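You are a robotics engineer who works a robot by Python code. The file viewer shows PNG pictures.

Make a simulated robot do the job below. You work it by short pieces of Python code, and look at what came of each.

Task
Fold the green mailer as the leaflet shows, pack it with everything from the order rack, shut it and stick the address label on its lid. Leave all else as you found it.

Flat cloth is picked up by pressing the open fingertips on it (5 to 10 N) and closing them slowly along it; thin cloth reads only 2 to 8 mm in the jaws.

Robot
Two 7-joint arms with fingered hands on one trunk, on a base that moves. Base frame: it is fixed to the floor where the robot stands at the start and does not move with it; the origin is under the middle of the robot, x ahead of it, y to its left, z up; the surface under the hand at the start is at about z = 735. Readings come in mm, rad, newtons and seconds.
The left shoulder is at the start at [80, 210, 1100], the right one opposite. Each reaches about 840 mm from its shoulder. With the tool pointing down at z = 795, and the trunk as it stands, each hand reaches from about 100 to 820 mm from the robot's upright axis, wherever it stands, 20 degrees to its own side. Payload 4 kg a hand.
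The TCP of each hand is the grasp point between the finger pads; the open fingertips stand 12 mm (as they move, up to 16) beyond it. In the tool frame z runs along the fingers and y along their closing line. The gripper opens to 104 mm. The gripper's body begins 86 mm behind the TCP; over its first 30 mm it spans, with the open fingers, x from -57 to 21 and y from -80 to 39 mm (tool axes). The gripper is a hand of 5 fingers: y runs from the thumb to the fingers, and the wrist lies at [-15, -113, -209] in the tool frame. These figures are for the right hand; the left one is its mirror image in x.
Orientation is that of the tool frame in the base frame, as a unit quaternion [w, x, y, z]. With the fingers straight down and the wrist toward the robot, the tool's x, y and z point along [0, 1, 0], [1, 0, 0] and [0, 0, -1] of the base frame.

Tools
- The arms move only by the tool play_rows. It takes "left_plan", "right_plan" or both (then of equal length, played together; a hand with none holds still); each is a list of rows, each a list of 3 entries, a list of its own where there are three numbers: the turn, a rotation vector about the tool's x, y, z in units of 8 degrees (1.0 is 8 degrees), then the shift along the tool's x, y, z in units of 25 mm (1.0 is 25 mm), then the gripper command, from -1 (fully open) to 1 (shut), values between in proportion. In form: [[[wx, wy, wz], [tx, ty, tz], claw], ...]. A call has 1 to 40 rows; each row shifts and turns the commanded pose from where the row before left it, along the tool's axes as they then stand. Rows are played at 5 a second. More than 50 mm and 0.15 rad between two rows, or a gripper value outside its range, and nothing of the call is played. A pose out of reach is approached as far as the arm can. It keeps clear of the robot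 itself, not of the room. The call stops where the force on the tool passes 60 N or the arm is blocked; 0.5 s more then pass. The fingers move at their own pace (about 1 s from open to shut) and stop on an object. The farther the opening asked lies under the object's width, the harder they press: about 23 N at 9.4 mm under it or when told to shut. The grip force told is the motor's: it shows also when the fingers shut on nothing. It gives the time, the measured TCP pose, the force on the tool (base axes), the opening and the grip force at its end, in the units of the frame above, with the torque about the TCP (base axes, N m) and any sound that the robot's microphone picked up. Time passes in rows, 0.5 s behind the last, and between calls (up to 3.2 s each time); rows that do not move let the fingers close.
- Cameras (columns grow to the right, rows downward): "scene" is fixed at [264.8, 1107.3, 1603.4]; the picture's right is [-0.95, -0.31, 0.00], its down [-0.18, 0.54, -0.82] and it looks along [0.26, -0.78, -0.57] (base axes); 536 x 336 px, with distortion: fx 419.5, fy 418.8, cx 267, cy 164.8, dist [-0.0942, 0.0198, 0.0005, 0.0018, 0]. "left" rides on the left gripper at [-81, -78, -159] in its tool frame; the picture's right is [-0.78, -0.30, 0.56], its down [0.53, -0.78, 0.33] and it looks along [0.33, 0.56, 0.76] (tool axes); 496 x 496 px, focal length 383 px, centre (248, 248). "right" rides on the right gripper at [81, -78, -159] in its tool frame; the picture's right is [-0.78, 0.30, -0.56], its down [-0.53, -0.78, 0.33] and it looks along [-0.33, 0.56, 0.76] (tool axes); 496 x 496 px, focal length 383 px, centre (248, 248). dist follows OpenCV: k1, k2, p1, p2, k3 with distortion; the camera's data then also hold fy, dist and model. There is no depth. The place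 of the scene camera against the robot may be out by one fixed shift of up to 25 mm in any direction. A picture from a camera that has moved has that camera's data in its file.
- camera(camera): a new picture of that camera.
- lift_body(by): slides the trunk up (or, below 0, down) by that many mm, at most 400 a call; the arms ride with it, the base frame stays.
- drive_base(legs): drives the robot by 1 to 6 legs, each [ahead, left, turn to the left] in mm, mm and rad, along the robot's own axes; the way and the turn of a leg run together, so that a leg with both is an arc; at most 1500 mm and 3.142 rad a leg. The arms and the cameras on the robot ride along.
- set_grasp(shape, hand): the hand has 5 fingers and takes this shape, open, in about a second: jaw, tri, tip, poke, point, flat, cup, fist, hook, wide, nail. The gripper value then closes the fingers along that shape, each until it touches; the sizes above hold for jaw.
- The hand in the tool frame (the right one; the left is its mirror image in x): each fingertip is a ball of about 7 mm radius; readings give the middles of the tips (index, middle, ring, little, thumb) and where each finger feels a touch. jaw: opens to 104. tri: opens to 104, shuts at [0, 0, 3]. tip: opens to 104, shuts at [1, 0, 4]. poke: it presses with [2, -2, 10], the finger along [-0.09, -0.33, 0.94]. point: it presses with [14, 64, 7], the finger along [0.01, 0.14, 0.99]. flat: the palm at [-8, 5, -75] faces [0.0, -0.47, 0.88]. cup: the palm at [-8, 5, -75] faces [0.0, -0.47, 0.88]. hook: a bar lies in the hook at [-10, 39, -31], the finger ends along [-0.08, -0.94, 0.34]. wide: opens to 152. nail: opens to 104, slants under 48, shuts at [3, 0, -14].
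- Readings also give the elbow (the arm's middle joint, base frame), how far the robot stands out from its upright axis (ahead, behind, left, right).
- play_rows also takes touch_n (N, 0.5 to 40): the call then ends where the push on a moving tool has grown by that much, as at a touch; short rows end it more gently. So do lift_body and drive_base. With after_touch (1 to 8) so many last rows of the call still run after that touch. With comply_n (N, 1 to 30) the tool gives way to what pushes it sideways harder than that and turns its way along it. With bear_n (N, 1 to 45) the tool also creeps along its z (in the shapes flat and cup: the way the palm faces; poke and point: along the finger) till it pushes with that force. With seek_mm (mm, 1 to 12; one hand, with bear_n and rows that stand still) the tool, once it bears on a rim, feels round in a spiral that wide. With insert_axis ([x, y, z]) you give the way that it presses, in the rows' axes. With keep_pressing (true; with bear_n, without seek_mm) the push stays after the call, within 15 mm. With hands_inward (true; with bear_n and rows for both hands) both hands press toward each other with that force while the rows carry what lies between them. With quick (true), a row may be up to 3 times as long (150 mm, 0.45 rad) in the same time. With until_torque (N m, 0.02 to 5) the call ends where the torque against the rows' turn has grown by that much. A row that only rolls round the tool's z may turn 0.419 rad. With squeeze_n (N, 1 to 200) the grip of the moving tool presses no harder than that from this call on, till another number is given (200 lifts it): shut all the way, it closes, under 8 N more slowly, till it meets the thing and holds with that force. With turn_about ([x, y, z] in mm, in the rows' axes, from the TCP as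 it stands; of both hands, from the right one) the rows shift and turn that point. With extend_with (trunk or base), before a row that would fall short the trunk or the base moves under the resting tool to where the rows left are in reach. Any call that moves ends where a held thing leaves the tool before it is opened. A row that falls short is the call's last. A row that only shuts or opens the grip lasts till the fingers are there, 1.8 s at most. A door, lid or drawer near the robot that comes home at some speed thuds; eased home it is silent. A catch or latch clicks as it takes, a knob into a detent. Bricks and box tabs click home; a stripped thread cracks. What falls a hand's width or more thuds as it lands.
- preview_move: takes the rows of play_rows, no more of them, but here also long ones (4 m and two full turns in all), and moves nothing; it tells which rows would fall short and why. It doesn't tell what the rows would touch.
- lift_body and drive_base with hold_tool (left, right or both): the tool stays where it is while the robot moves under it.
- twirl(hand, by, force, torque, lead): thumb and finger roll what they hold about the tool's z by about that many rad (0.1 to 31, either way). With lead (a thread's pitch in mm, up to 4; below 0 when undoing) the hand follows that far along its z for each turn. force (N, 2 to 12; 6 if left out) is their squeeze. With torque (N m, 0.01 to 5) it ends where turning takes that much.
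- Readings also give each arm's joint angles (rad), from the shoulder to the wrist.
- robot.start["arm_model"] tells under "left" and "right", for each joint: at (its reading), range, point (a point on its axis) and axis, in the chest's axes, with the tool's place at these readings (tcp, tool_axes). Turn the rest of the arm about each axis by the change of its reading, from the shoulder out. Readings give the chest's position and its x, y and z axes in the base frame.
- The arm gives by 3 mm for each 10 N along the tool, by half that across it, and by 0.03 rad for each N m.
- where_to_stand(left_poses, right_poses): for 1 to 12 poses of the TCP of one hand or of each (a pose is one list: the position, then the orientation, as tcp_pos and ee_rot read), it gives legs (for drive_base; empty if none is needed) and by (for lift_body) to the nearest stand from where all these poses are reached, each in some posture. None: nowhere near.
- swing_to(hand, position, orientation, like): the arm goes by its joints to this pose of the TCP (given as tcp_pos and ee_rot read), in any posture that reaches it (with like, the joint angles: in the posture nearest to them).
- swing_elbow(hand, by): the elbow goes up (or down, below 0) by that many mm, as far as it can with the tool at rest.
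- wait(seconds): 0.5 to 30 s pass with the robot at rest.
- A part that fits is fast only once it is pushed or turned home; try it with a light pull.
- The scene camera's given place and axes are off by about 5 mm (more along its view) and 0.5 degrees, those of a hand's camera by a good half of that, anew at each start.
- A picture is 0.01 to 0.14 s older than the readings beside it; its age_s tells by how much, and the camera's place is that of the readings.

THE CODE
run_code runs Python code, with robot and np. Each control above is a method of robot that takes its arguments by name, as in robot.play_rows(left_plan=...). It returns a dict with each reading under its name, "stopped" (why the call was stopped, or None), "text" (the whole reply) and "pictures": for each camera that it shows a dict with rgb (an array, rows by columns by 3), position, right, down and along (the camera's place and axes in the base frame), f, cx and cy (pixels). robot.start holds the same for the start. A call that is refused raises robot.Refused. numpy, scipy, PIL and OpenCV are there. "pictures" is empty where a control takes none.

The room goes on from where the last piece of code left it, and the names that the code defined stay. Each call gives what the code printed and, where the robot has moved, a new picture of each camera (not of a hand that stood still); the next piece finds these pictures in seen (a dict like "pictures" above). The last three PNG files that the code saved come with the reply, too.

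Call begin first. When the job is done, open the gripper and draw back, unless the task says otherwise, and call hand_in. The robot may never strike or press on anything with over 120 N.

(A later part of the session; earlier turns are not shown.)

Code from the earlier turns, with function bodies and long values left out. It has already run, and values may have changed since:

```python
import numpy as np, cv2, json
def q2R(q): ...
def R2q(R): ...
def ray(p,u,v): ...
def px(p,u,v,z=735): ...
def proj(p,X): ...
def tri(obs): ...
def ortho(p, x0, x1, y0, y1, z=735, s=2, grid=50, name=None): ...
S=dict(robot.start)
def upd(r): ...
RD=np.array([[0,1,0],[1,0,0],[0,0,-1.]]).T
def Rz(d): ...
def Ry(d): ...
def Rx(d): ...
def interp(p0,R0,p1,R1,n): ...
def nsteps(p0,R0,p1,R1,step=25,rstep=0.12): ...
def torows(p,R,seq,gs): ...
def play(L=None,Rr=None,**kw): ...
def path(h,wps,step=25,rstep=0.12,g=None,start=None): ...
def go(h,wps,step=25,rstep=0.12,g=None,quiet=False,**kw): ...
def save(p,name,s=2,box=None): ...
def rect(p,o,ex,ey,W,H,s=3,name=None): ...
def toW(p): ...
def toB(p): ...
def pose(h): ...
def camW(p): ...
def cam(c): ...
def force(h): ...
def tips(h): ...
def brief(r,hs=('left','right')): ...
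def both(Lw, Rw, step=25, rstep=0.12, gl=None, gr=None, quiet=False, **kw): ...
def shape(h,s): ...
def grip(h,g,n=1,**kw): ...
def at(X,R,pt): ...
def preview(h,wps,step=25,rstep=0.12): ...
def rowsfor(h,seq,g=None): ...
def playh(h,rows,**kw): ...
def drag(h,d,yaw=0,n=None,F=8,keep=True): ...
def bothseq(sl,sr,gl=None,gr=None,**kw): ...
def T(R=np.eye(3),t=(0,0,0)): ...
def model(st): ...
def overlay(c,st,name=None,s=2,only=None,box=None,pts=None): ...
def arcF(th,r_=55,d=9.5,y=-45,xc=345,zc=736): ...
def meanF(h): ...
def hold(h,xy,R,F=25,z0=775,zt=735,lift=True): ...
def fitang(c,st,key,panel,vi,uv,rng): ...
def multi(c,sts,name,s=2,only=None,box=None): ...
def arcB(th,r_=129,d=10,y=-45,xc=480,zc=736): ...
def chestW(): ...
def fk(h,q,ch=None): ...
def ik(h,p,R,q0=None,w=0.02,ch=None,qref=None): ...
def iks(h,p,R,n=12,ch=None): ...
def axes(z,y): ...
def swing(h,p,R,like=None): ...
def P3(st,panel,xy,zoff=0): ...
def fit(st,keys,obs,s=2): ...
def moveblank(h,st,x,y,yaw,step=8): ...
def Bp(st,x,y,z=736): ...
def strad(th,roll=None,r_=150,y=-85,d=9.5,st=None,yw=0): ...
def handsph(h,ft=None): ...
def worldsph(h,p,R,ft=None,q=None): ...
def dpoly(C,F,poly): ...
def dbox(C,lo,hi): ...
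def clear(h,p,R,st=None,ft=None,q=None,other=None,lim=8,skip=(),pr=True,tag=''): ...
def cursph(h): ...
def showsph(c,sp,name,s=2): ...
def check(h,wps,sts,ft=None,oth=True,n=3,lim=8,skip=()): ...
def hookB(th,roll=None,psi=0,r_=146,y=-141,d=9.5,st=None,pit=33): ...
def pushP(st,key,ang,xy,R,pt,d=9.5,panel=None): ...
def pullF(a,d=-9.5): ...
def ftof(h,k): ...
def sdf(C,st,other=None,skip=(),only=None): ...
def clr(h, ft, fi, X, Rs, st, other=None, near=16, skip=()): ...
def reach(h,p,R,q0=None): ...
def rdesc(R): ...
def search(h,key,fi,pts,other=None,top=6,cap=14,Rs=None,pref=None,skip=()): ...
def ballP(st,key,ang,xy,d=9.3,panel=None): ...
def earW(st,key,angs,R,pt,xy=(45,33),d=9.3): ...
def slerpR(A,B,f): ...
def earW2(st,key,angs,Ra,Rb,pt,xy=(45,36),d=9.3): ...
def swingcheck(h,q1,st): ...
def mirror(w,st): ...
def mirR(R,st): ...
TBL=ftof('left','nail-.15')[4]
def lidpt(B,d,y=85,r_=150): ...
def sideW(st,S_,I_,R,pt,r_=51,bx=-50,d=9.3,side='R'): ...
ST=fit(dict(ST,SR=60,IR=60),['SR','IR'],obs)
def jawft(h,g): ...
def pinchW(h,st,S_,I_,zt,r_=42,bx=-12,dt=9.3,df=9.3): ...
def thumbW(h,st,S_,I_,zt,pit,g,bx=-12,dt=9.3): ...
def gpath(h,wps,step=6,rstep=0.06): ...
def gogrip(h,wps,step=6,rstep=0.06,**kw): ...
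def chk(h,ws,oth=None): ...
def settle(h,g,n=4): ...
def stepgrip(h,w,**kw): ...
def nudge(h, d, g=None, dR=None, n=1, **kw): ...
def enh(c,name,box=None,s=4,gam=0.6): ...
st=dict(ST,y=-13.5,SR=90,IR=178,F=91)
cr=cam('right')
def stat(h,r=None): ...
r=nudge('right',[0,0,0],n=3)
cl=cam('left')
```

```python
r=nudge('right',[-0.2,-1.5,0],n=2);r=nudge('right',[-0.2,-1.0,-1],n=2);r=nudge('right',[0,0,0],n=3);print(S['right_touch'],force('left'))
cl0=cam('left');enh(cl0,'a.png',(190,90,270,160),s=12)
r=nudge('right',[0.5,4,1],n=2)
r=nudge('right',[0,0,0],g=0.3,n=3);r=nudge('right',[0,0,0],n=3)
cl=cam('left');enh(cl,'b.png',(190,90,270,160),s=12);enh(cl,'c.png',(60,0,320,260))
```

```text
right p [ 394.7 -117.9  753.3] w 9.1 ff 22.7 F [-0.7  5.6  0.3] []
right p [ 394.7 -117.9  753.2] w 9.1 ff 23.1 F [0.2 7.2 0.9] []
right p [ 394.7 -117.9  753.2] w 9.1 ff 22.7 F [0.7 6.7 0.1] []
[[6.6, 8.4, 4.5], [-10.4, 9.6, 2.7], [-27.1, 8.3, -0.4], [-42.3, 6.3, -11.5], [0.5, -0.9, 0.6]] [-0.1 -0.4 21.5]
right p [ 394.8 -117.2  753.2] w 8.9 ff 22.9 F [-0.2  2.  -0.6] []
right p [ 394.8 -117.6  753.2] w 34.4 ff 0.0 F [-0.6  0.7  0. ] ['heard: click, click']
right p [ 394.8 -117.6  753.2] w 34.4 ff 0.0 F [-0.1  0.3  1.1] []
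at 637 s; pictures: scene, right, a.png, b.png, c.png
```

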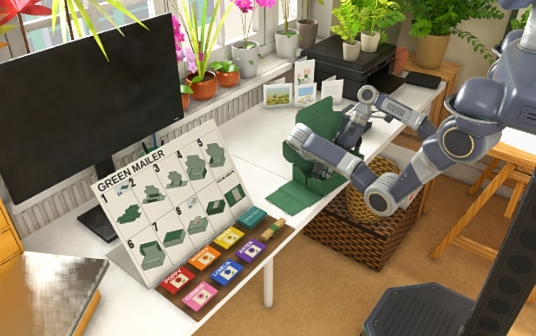

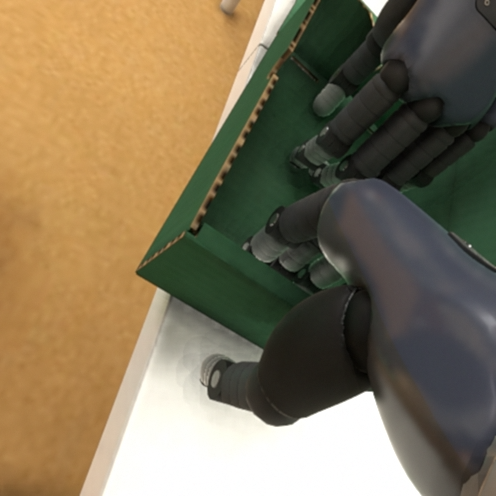

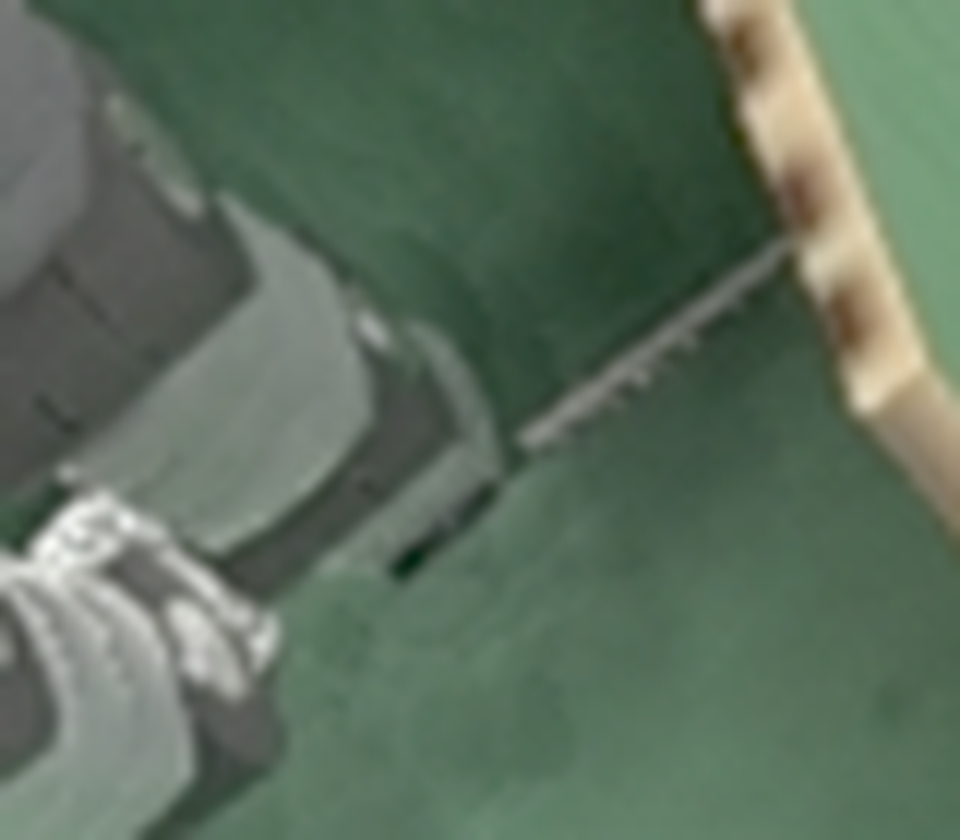

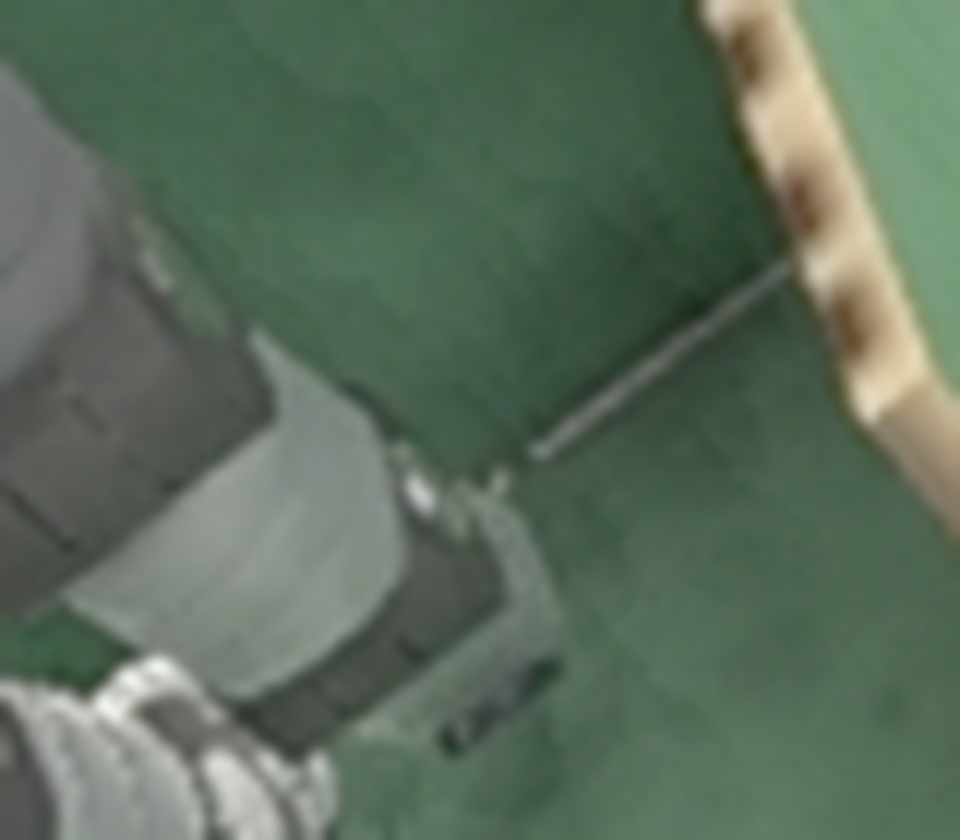

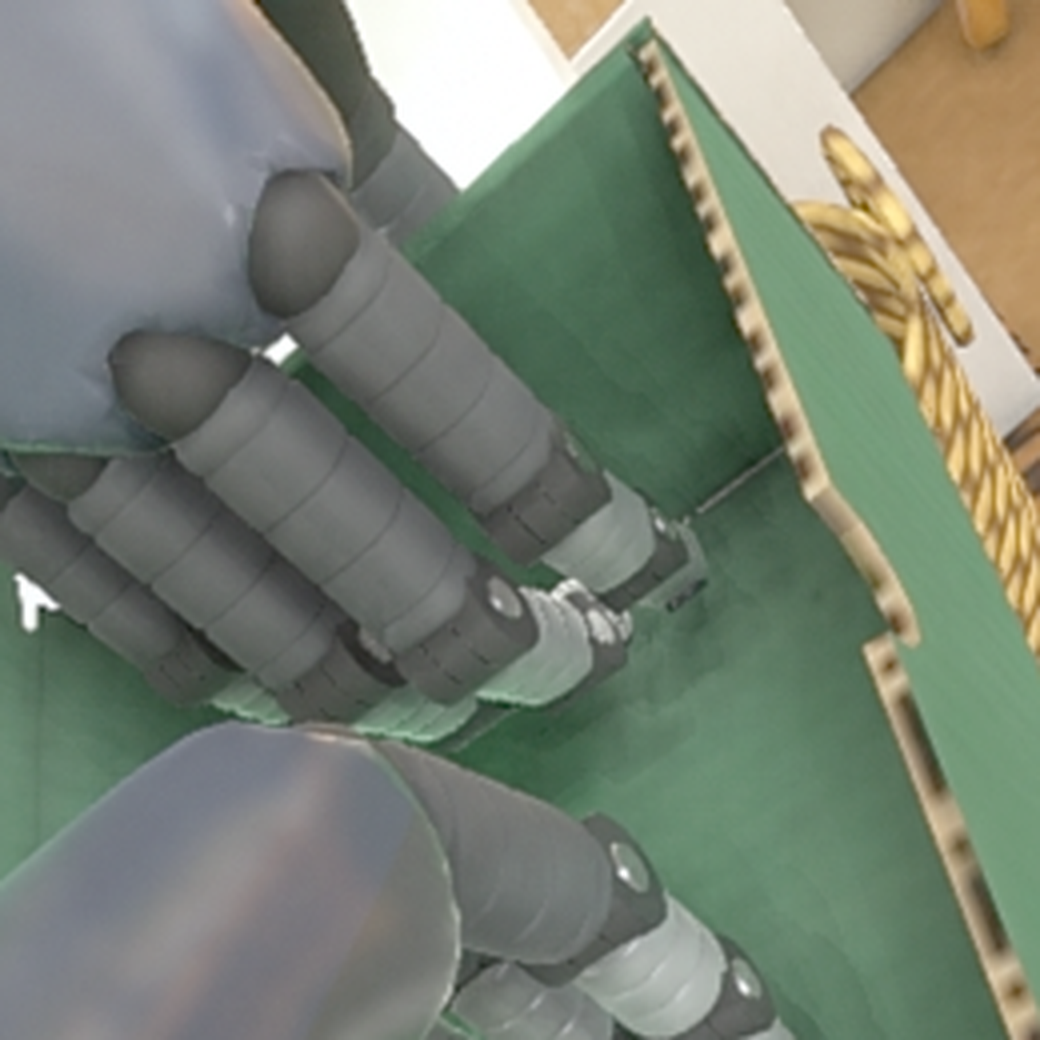

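```python
ST.update(y=-13.5,SR=90,IR=179,F=91)
import linecache
fn=sideW.__code__.co_filename;print(fn,pinchW.__code__.co_filename,thumbW.__code__.co_filename,stepgrip.__code__.co_filename,stat.__code__.co_filename)
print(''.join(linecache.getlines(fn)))
```

```text
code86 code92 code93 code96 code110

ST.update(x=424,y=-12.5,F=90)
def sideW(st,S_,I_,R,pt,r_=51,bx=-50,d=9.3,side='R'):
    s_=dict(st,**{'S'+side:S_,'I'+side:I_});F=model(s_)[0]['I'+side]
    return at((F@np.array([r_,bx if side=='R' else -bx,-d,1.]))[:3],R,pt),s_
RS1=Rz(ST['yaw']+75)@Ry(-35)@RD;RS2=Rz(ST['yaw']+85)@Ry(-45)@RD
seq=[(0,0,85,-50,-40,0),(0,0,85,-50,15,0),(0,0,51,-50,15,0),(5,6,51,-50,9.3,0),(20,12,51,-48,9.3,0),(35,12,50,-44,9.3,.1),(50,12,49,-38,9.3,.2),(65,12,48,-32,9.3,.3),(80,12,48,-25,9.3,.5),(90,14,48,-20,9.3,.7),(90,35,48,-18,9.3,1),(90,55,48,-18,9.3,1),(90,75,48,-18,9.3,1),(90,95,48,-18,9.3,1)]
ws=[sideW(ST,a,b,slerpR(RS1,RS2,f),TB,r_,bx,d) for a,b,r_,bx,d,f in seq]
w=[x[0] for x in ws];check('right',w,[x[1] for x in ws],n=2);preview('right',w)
at 637 s; pictures: none, as the robot has not moved
```

```python
p,R=pose('left')
r=go('left',[(p+[0,0,12],R)],step=3,quiet=True)
w=[(p+[-5,5,95],R),([350,140,890],Rz(-60)@Ry(-20)@RD)]
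check('left',w,ST,skip=('base',))
r=go('left',w,step=18)
cl,cr=cam('left'),cam('right');overlay(cl,ST,'a.png');overlay(cr,ST,'b.png')
```

```text
0 [417.5  37.7 843.7] err 0 mar 0.71 clear
1 [350. 140. 890.] err 0 mar 0.58 clear
t=641.7 stopped=None
 left: p=[350.1 138.6 891.2] z=[0.17, -0.3, -0.94] y=[0.47, -0.82, 0.34] F=[-0.3 -0.   0.5] w=42.8 ff=0.0 elbow=[ 57.8 193.9 868.9] j=[-0.02, 0.29, 0.41, 1.9, 0.91, -1.82, -1.03]
  >> right_touch: [[10.0, 27.1, 13.2], -, -, -, -]
at 642 s; pictures: scene, left, a.png, b.png
```

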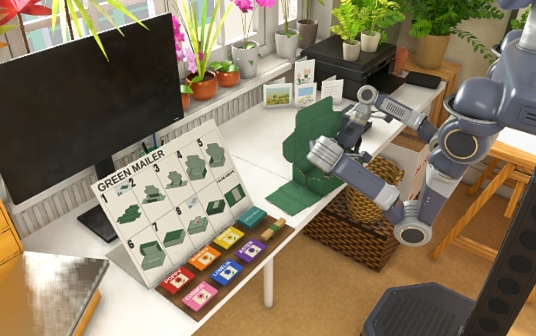

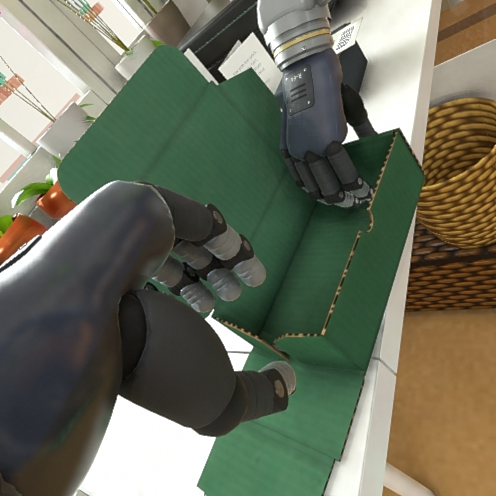

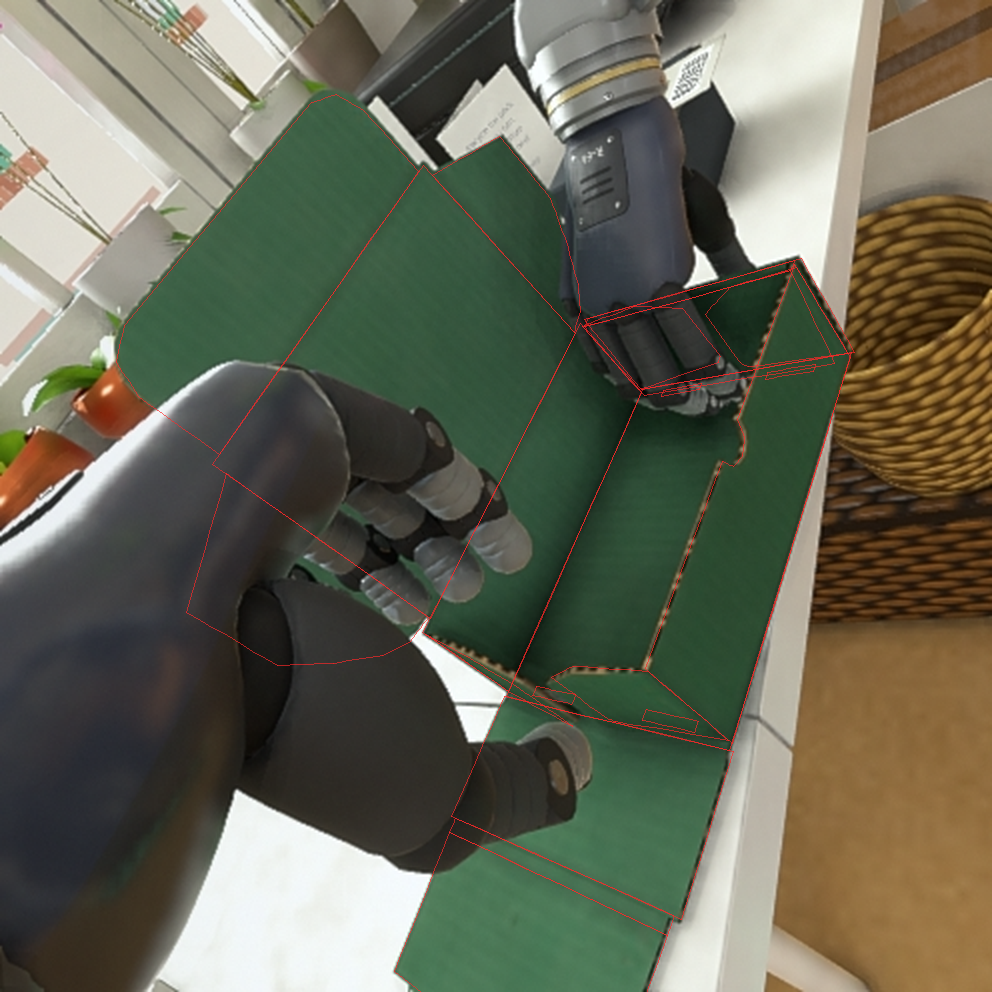

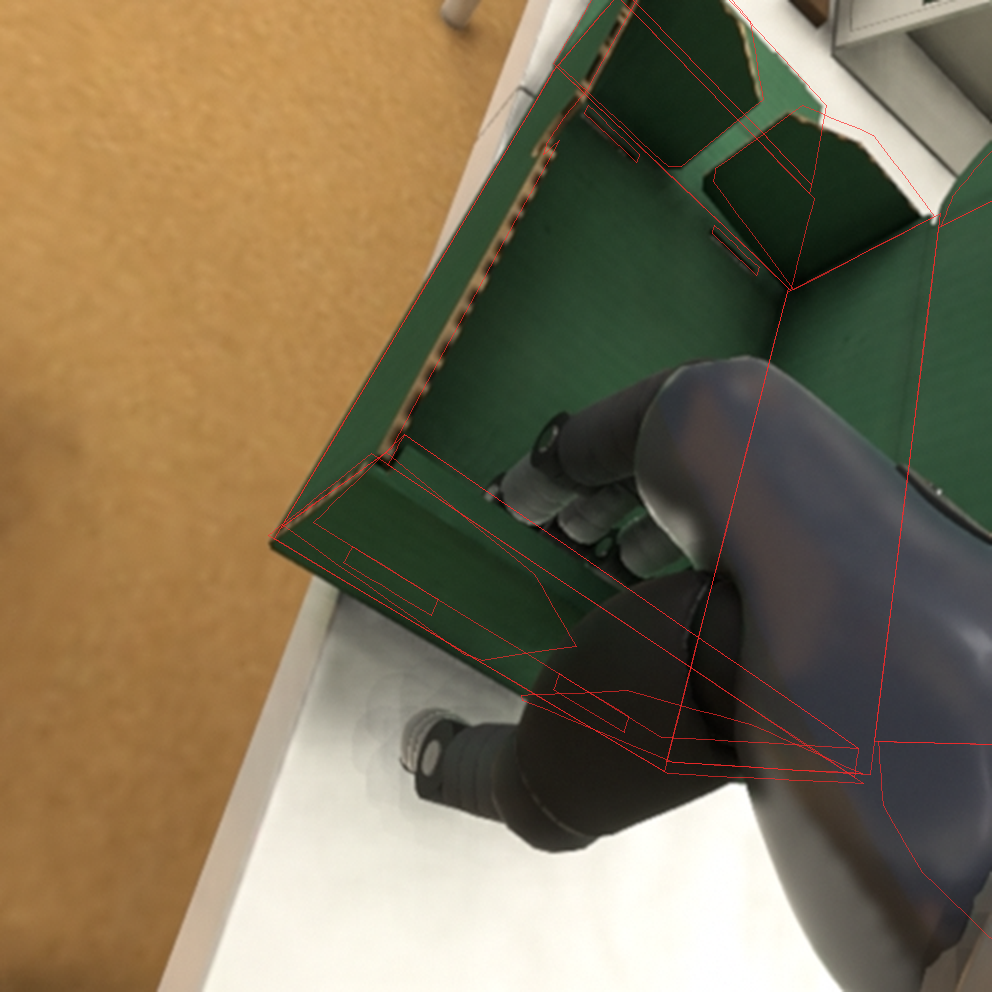

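```python
p,R=pose('right');print(Rz(-ST['yaw'])@(p-[ST['x'],ST['y'],0]),rdesc(R))
R1=Rz(ST['yaw']+90)@Ry(2)@RD
pg=Bp(ST,-13,-104.8,762)
r=go('right',[(pg,R1)],step=3,quiet=True)
r=grip('right',1,3,squeeze_n=15);r=grip('right',1,2);stat('right',r)
ST2=dict(ST,y=-62,yaw=9.0)
p,R=pose('right');dR=Rz(ST2['yaw']-ST['yaw']);p2=np.array([ST2['x'],ST2['y'],0])+dR@(p-[ST['x'],ST['y'],0])
check('right',[(p2,dR@R)],ST2,skip=('SR','IR','bR','FR','BR'),lim=25,n=1);preview('right',[(p2,dR@R)])
```

```text
[ -12.  -106.   753.4] z=[-0.03, -0.09, -1.0] y=[0.14, 0.98, -0.1]
right p [ 396.  -116.6  763.3] w 0.0 ff 15.1 F [0.1 0.3 1.8] []
0 [ 428.7 -168.7  763.3] err 0 mar 0.50 table/index3:15 table/thumb3:16 table/middle3:17 base/index3:13 base/middle3:15 base/thumb3:16
every row is in reach
at 645 s; pictures: scene, right
```

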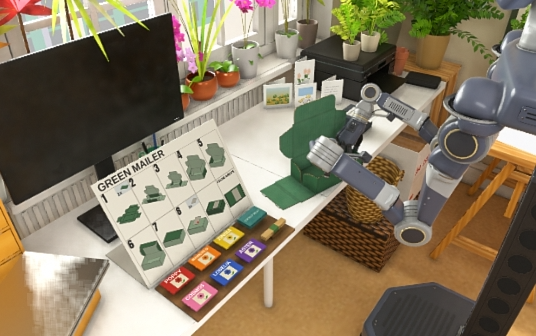

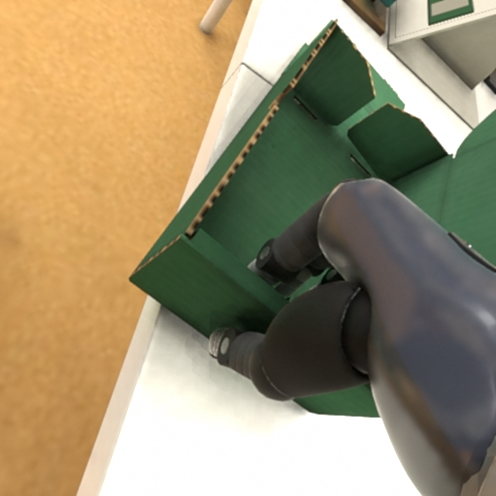

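```python
print(S['right_fingertips'],S['right_touch'])
cl,cr=cam('left'),cam('right');overlay(cl,ST,'a.png');overlay(cr,ST,'b.png');enh(cl,'c.png',(260,80,460,280),s=5)
```

```text
[[5.7, 7.5, 5.2], [-11.4, 6.9, 2.7], [-27.2, 3.7, 1.4], [-43.1, 2.9, -12.4], [1.2, -11.5, 4.2]] [[5.1, 3.0, 4.6], [-10.2, 0.8, 3.3], [-26.6, -1.3, 0.8], [-41.8, -3.7, -12.0], [0.1, -7.4, 3.4]]
at 645 s; pictures: a.png, b.png, c.png
```

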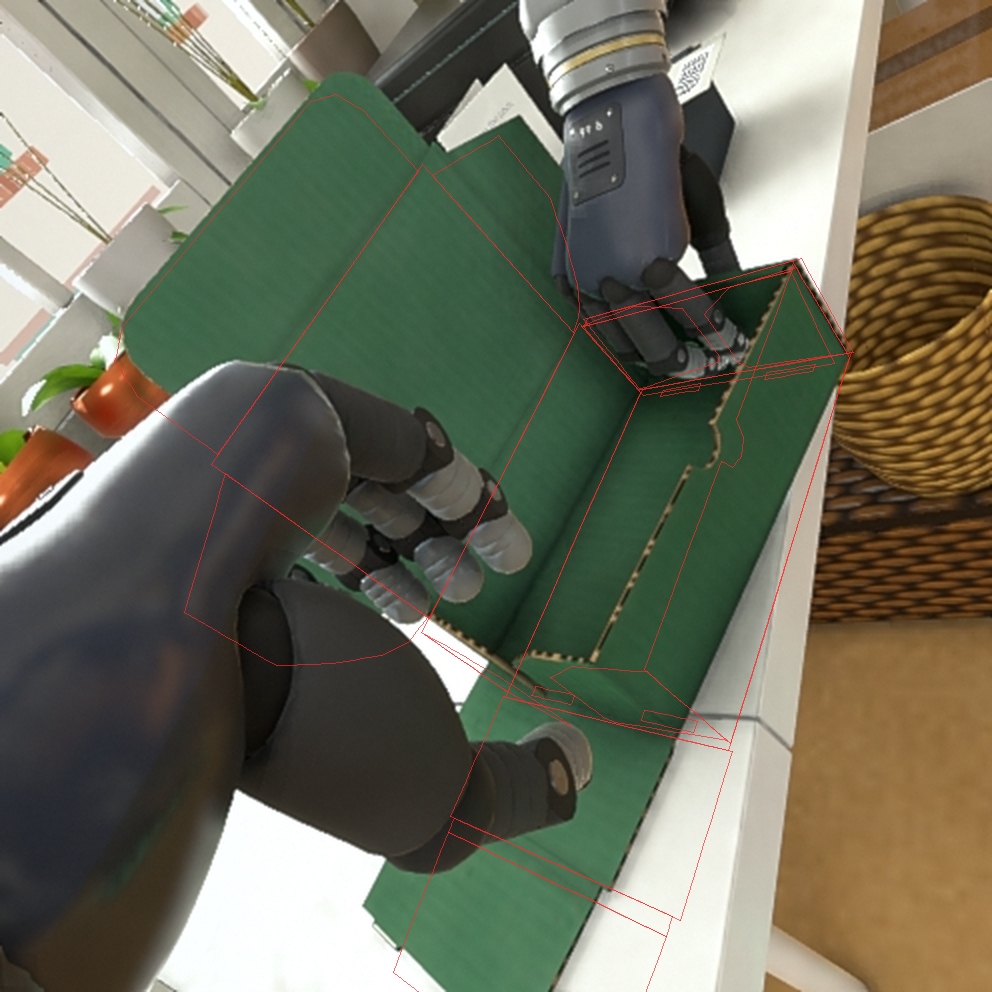

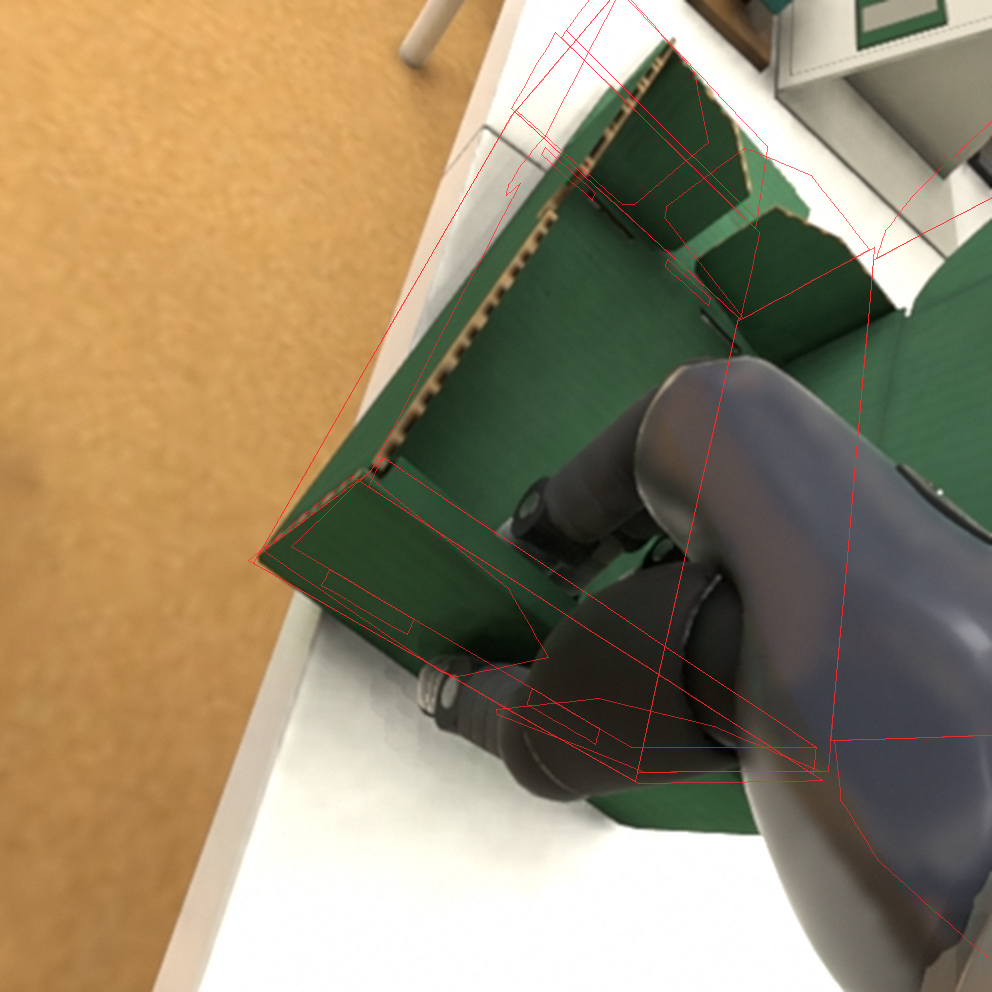

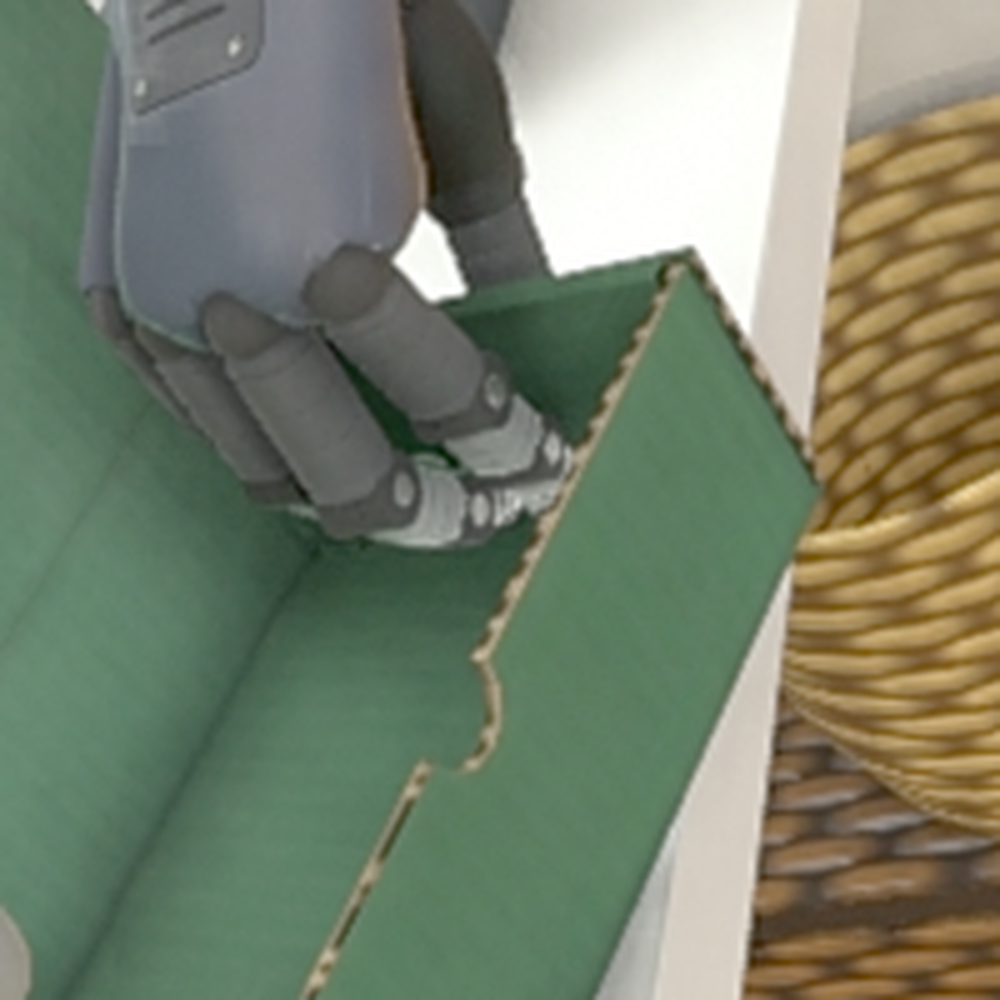

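```python
obs=[(cl,'F',(65,-105),(593,660)),(cr,'F',(65,-105),(671,42)),(cl,'SR',(0,-68.5),(848,357)),(cr,'SR',(0,-68.5),(260,556)),(cl,'SL',(65,68.5),(609,889)),(cr,'B',(65,105),(902,313))]
ST=fit(ST,['x','y','yaw'],obs)
ST=moveblank('right',ST,424,-62,9.0,step=5)
cl,cr=cam('left'),cam('right');overlay(cl,ST,'a.png');overlay(cr,ST,'b.png')
```

```text
{'x': 436.0, 'y': -21.9, 'yaw': -15.0} res [-0.6, 0.4, 3.2, -2.1, 0.9, -0.8, -1.2, 1.2, 1.6, 0.1, 4.1, -1.4]
t=647.9 stopped=None
 right: p=[ 424.8 -165.5  762.1] z=[0.01, -0.03, -1.0] y=[-0.26, 0.97, -0.03] F=[-0.8  0.1  2.7] w=0.0 ff=14.7 elbow=[ 173.3 -249.8  922.7] j=[0.16, 0.72, -0.12, 0.97, 0.68, -1.85, -1.77]
  >> right_touch: [[7.7, 4.1, 6.4], [-9.8, 0.7, 4.0], [-26.9, -1.5, 0.2], -, [0.3, -6.7, 3.6]]
at 648 s; pictures: scene, right, a.png, b.png
```

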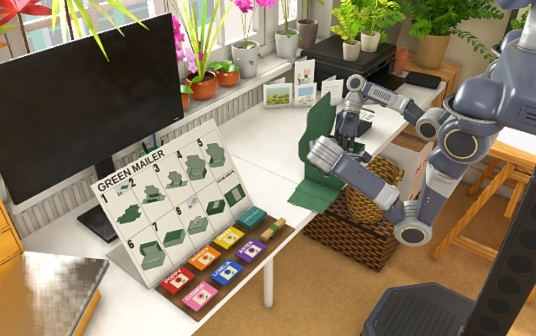

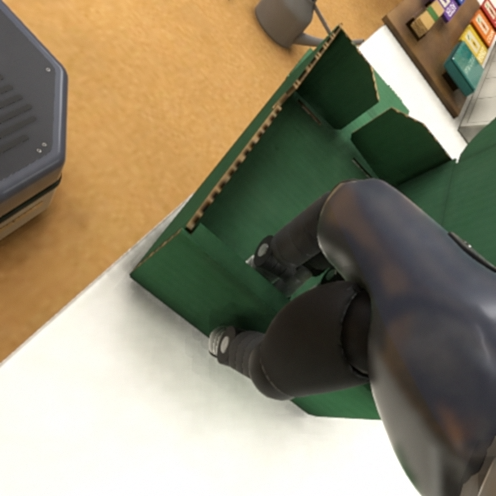

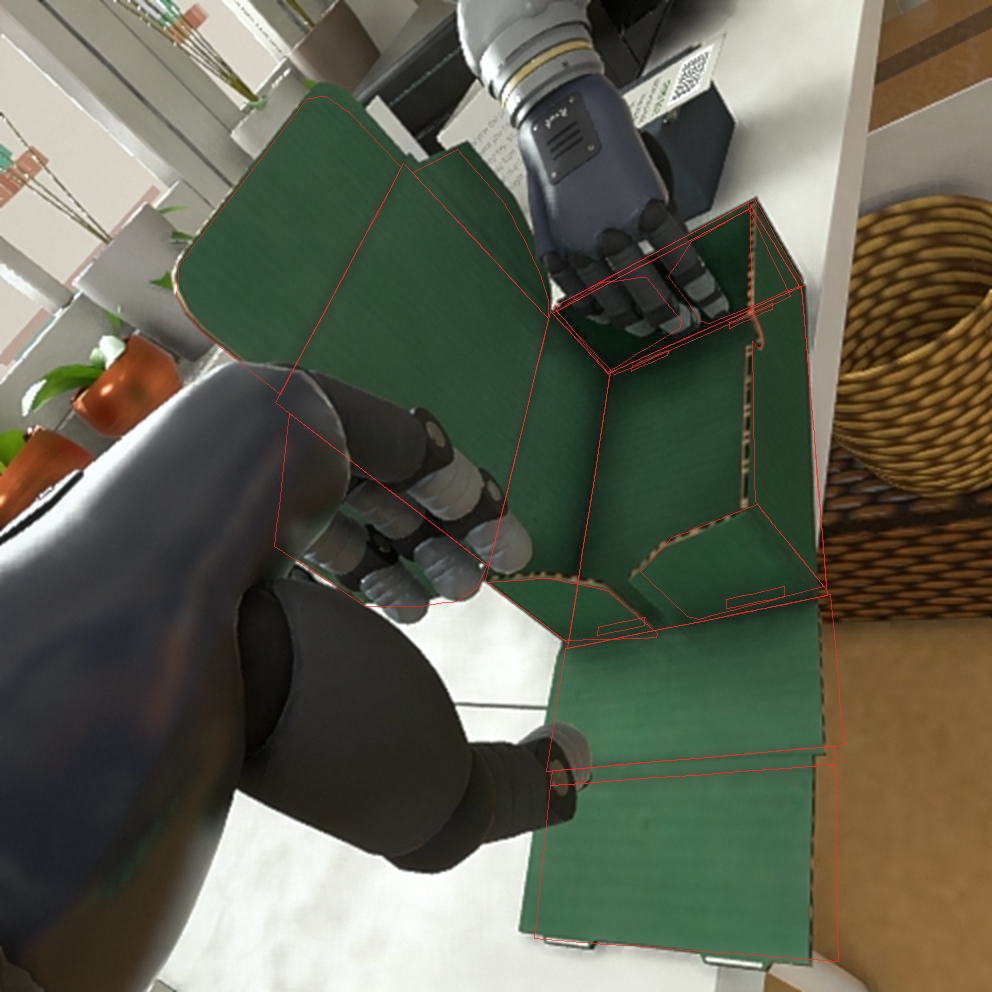

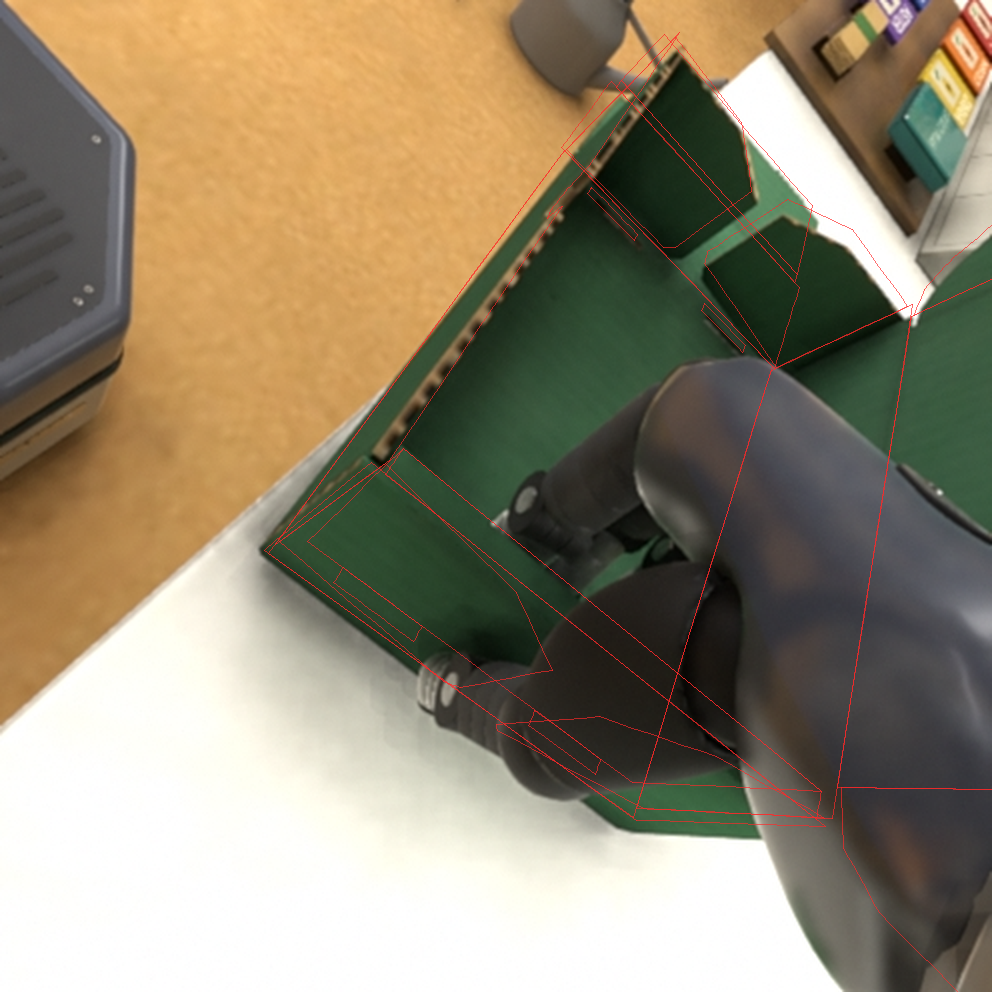

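```python
obs=[(cl,'IL',(63,61),(811,964)),(cl,'IL',(63,-61),(520,932)),(cr,'SR',(0,-68.5),(261,550)),(cl,'SL',(65,68.5),(826,754)),(cl,'SR',(0,-68.5),(804,287))]
ST=fit(ST,['x','y','yaw'],obs)
ST=moveblank('right',ST,424,-62,9.2,step=3)
r=grip('right',0.3,3);r=grip('right',0.3,1);stat('right',r)
cl,cr=cam('left'),cam('right');overlay(cl,ST,'a.png');overlay(cr,ST,'b.png')
```

```text
{'x': 426.4, 'y': -62.3, 'yaw': 7.5} res [0.3, -1.0, -0.1, -0.4, 2.0, -2.1, -0.1, -2.3, 0.5, -0.3]
t=649.1 stopped=None
 right: p=[ 426.2 -165.1  762.1] z=[0.0, -0.03, -1.0] y=[-0.29, 0.96, -0.03] F=[-0.6 -0.6  2.9] w=0.0 ff=15.1 elbow=[ 175.5 -247.9  924.5] j=[0.16, 0.74, -0.13, 0.94, 0.69, -1.86, -1.8]
  >> right_touch: [[7.9, 4.0, 5.7], [-9.8, 1.8, 4.0], [-27.7, -2.4, -0.5], -, [0.7, -6.9, 2.8]]
right p [ 424.9 -163.7  762.2] w 37.7 ff 0.0 F [-0.3  0.2 -0.1] []
at 652 s; pictures: scene, right, a.png, b.png
```

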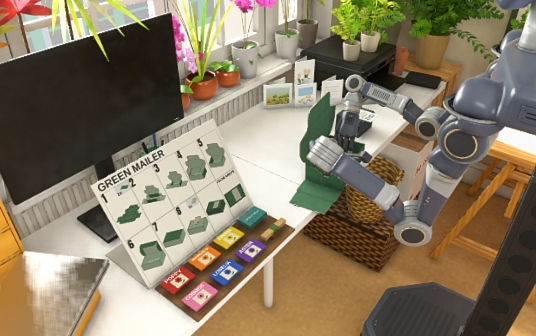

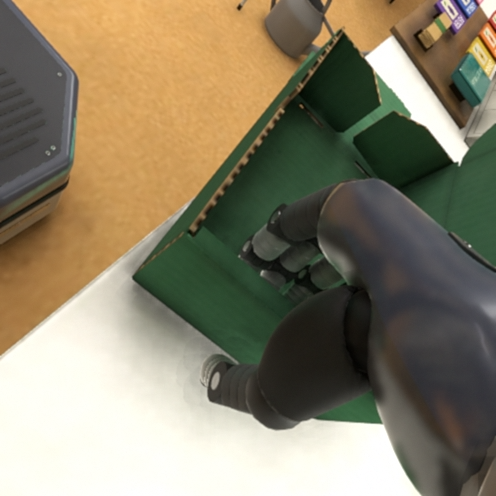

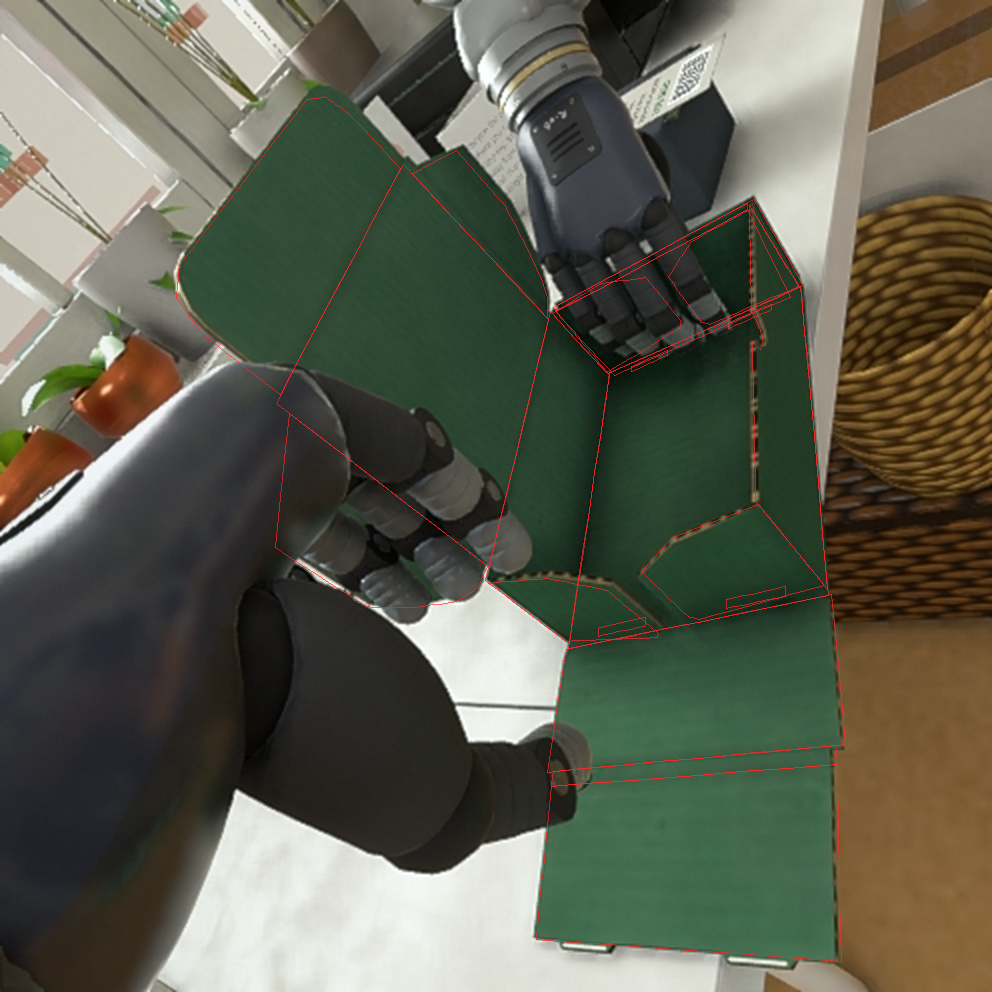

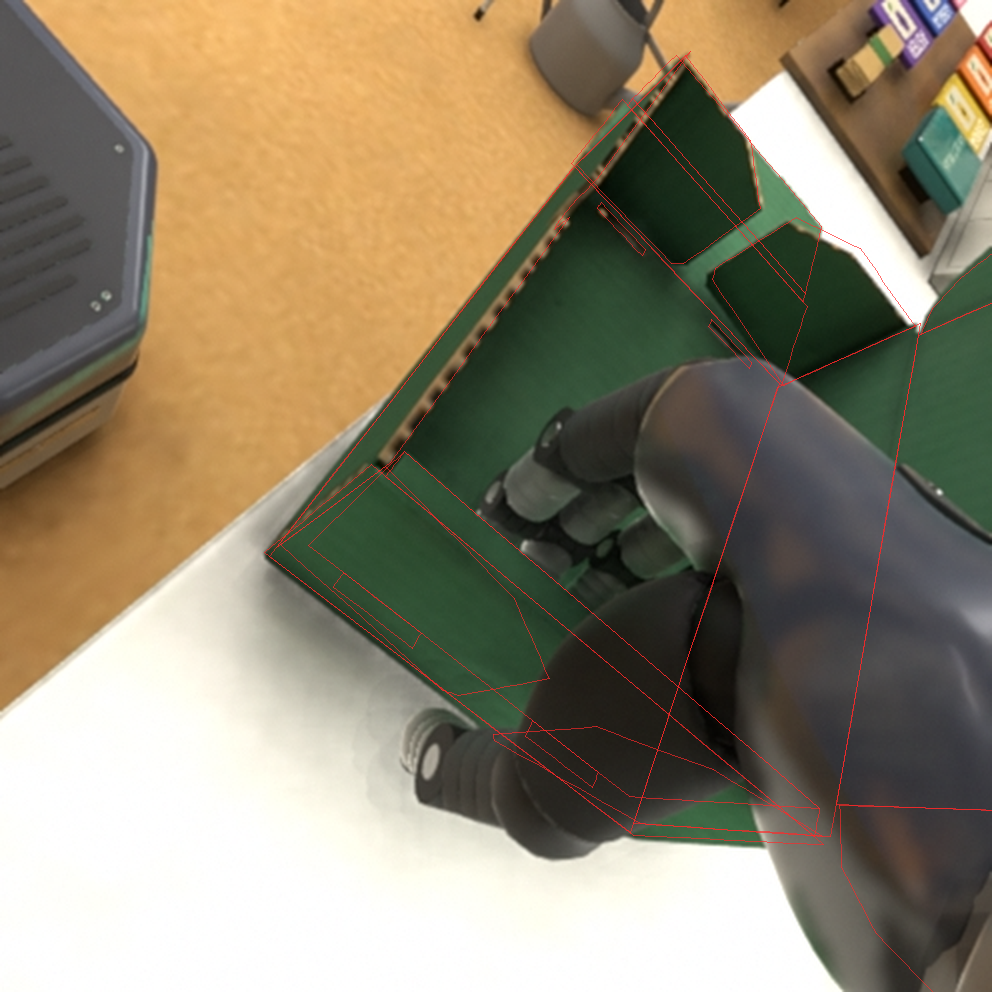

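```python
p,R=pose('right')
RH=Rz(ST['yaw']+83)@RD;ph=Bp(ST,-10,-46,749.5)
w=[(p+[0,0,65],R),(ph+[0,0,78],RH),(ph+[0,0,25],RH),(ph,RH)]
check('right',w,ST,skip=('base',),ft=ftof('right','jaw.2'),lim=12);preview('right',w)
RS1=Rz(ST['yaw']-75)@Ry(-35)@RD;RS2=Rz(ST['yaw']-85)@Ry(-45)@RD
seq=[(0,0,85,-50,-40,0),(0,0,85,-50,15,0),(0,0,51,-50,15,0),(5,6,51,-50,9.3,0),(20,12,51,-48,9.3,0),(35,12,50,-44,9.3,.1),(50,12,49,-38,9.3,.2),(65,12,48,-32,9.3,.3),(80,12,48,-25,9.3,.5),(90,14,48,-20,9.3,.7),(90,35,48,-18,9.3,1),(90,55,48,-18,9.3,1)]
ws=[sideW(ST,a,b,slerpR(RS1,RS2,f),TBL,r_,bx,d,side='L') for a,b,r_,bx,d,f in seq]
wl=[x[0] for x in ws]
oth=worldsph('right',ph,RH,ftof('right','jaw.2'))
check('left',wl,[x[1] for x in ws],ft=ftof('left','nail-.15'),oth=oth,n=2);preview('left',wl)
```

```text
0 [ 424.9 -163.7  827.2] err 0 mar 0.53 FR/thumb3:11 SR/thumb3:11 bR/thumb3:12
1 [ 421.5 -109.   827.5] err 0 mar 0.70 clear
2 [ 421.5 -109.   774.5] err 0 mar 0.74 bR/thumb2:6 bR/thumb3:9 IR/thumb2:6 IR/thumb3:8 bR/thumb1:12 IR/thumb1:12
3 [ 421.5 -109.   749.5] err 0 mar 0.75 SR/thumb1:8 SR/thumb2:10 bR/thumb2:4 bR/thumb1:2 IR/thumb2:3 IR/thumb1:1 IR/thumb3:7 table/middle3:2 table/index3:2 table/thumb3:3 FR/thumb1:9 FR/thumb2:11
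every row is in reach
0 [346.3 160.3 792.4] err 0 mar 0.40 clear
1 [346.3 160.3 737.4] err 0 mar 0.47 clear
2 [351.8 126.8 737.4] err 0 mar 0.55 IL/thumb3:6 IL/thumb2:-1 IL/thumb1:8
3 [351.7 127.3 759.7] err 0 mar 0.53 IL/thumb2:0 IL/thumb3:0
4 [354.9 119.7 796.9] err 0 mar 0.52 IL/thumb3:0 IL/thumb2:5
5 [360.8 104.5 825.1] err 0 mar 0.56 IL/thumb3:0
6 [369.7  83.3 848.1] err 0 mar 0.64 IL/thumb3:0
7 [379.3  57.4 864.4] err 0 mar 0.74 IL/thumb3:0
8 [389.8  28.9 874.6] err 0 mar 0.83 IL/thumb3:0
9 [397.1   7.5 877.3] err 0 mar 0.87 IL/thumb3:0
10 [400.1 -10.  874.5] err 0 mar 0.86 IL/thumb3:0
11 [402.5 -25.  864.5] err 0 mar 0.88 IL/thumb3:0 IL/thumb2:5
every row is in reach
at 652 s; pictures: scene
```

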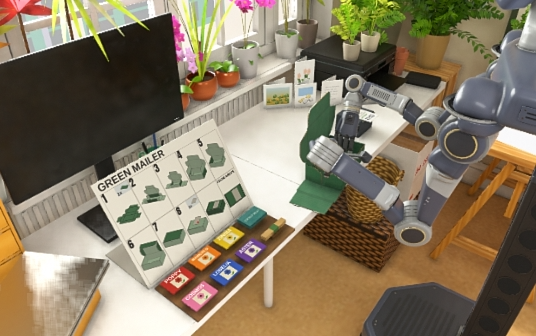

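```python
ph=Bp(ST,-10,-41,749.5);oth=worldsph('right',ph,RH,ftof('right','jaw.2'))
chk('left',[pinchW('left',ST,90,b,zt,43,-12,9.0,9.3) for b,zt in((68,46),(85,45),(105,40),(125,35),(142,30))],oth)
w=[(p+[0,0,65],R),(ph+[0,0,78],RH),(ph+[0,0,25],RH),(ph,RH)]
r=go('right',w[:2],step=15,quiet=True);grip('right',0.2,2,squeeze_n=200)
r=go('right',w[2:3],step=12,quiet=True)
r=hold('right',ph[:2],RH,22)
shape('left','nail');grip('left',-0.15,2);upd(robot.wait(seconds=1));print(S['left_fingertips'])
cl,cr=cam('left'),cam('right');overlay(cl,ST,'a.png');overlay(cr,ST,'b.png')
```

```text
[397.   29.7 809.2] g=-0.06 pitch=45 err=0 mar=0.69 FL/thumb3:1 SL/thumb3:1 IL/middle3:-1 IL/index3:-1 IL/ring3:3
[397.6  26.  803. ] g=-0.01 pitch=34 err=0 mar=0.78 FL/thumb3:1 SL/thumb3:1 IL/middle3:-1 IL/index3:-1 IL/ring3:3
[397.9  24.2 792.7] g=0.05 pitch=25 err=0 mar=0.84 FL/thumb3:1 SL/thumb3:1 IL/middle3:-1 IL/index3:-1 IL/ring3:2
[397.8  25.  782.5] g=0.17 pitch=16 err=0 mar=0.88 FL/thumb3:1 SL/thumb3:0 IL/index3:-1 IL/middle3:-1 IL/ring3:2
[397.3  27.8 774. ] g=0.32 pitch=10 err=0 mar=0.88 FL/thumb3:0 SL/thumb3:0 IL/index3:-1 IL/middle3:-1 IL/ring3:2
t=660.4 stopped=None
 right: p=[ 421.9 -104.4  749.6] z=[0.0, -0.0, -1.0] y=[-0.04, 1.0, -0.0] F=[-1.5 -1.2 20.5] w=42.5 ff=0.1 elbow=[ 144.5 -224.9  902.1] j=[0.04, 0.61, -0.07, 1.09, 0.69, -1.68, -1.52]
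  >> left_mean force: [0.32, 0.04, 0.04]
  >> right_mean force: [-1.39, -0.07, 18.24]
  >> right_still pressing with: 22
  >> right_touch: [[9.9, 28.1, 12.3], [-7.5, 25.8, 11.8], -, -, [2.9, -32.0, 12.6]]
[[ 415.5  -77.6  745.5]
 [ 431.8  -76.   744.9]
 [ 448.6  -73.9  749.5]
 [ 462.2  -72.6  761.7]
 [ 423.2 -134.1  746.9]]
[[0.0, 36.7, -5.7], [8.6, -3.4, -46.5], [24.9, -7.4, -56.0], [36.3, -7.8, -61.2], [-0.4, -37.4, -4.8]]
at 665 s; pictures: scene, right, left, a.png, b.png
```

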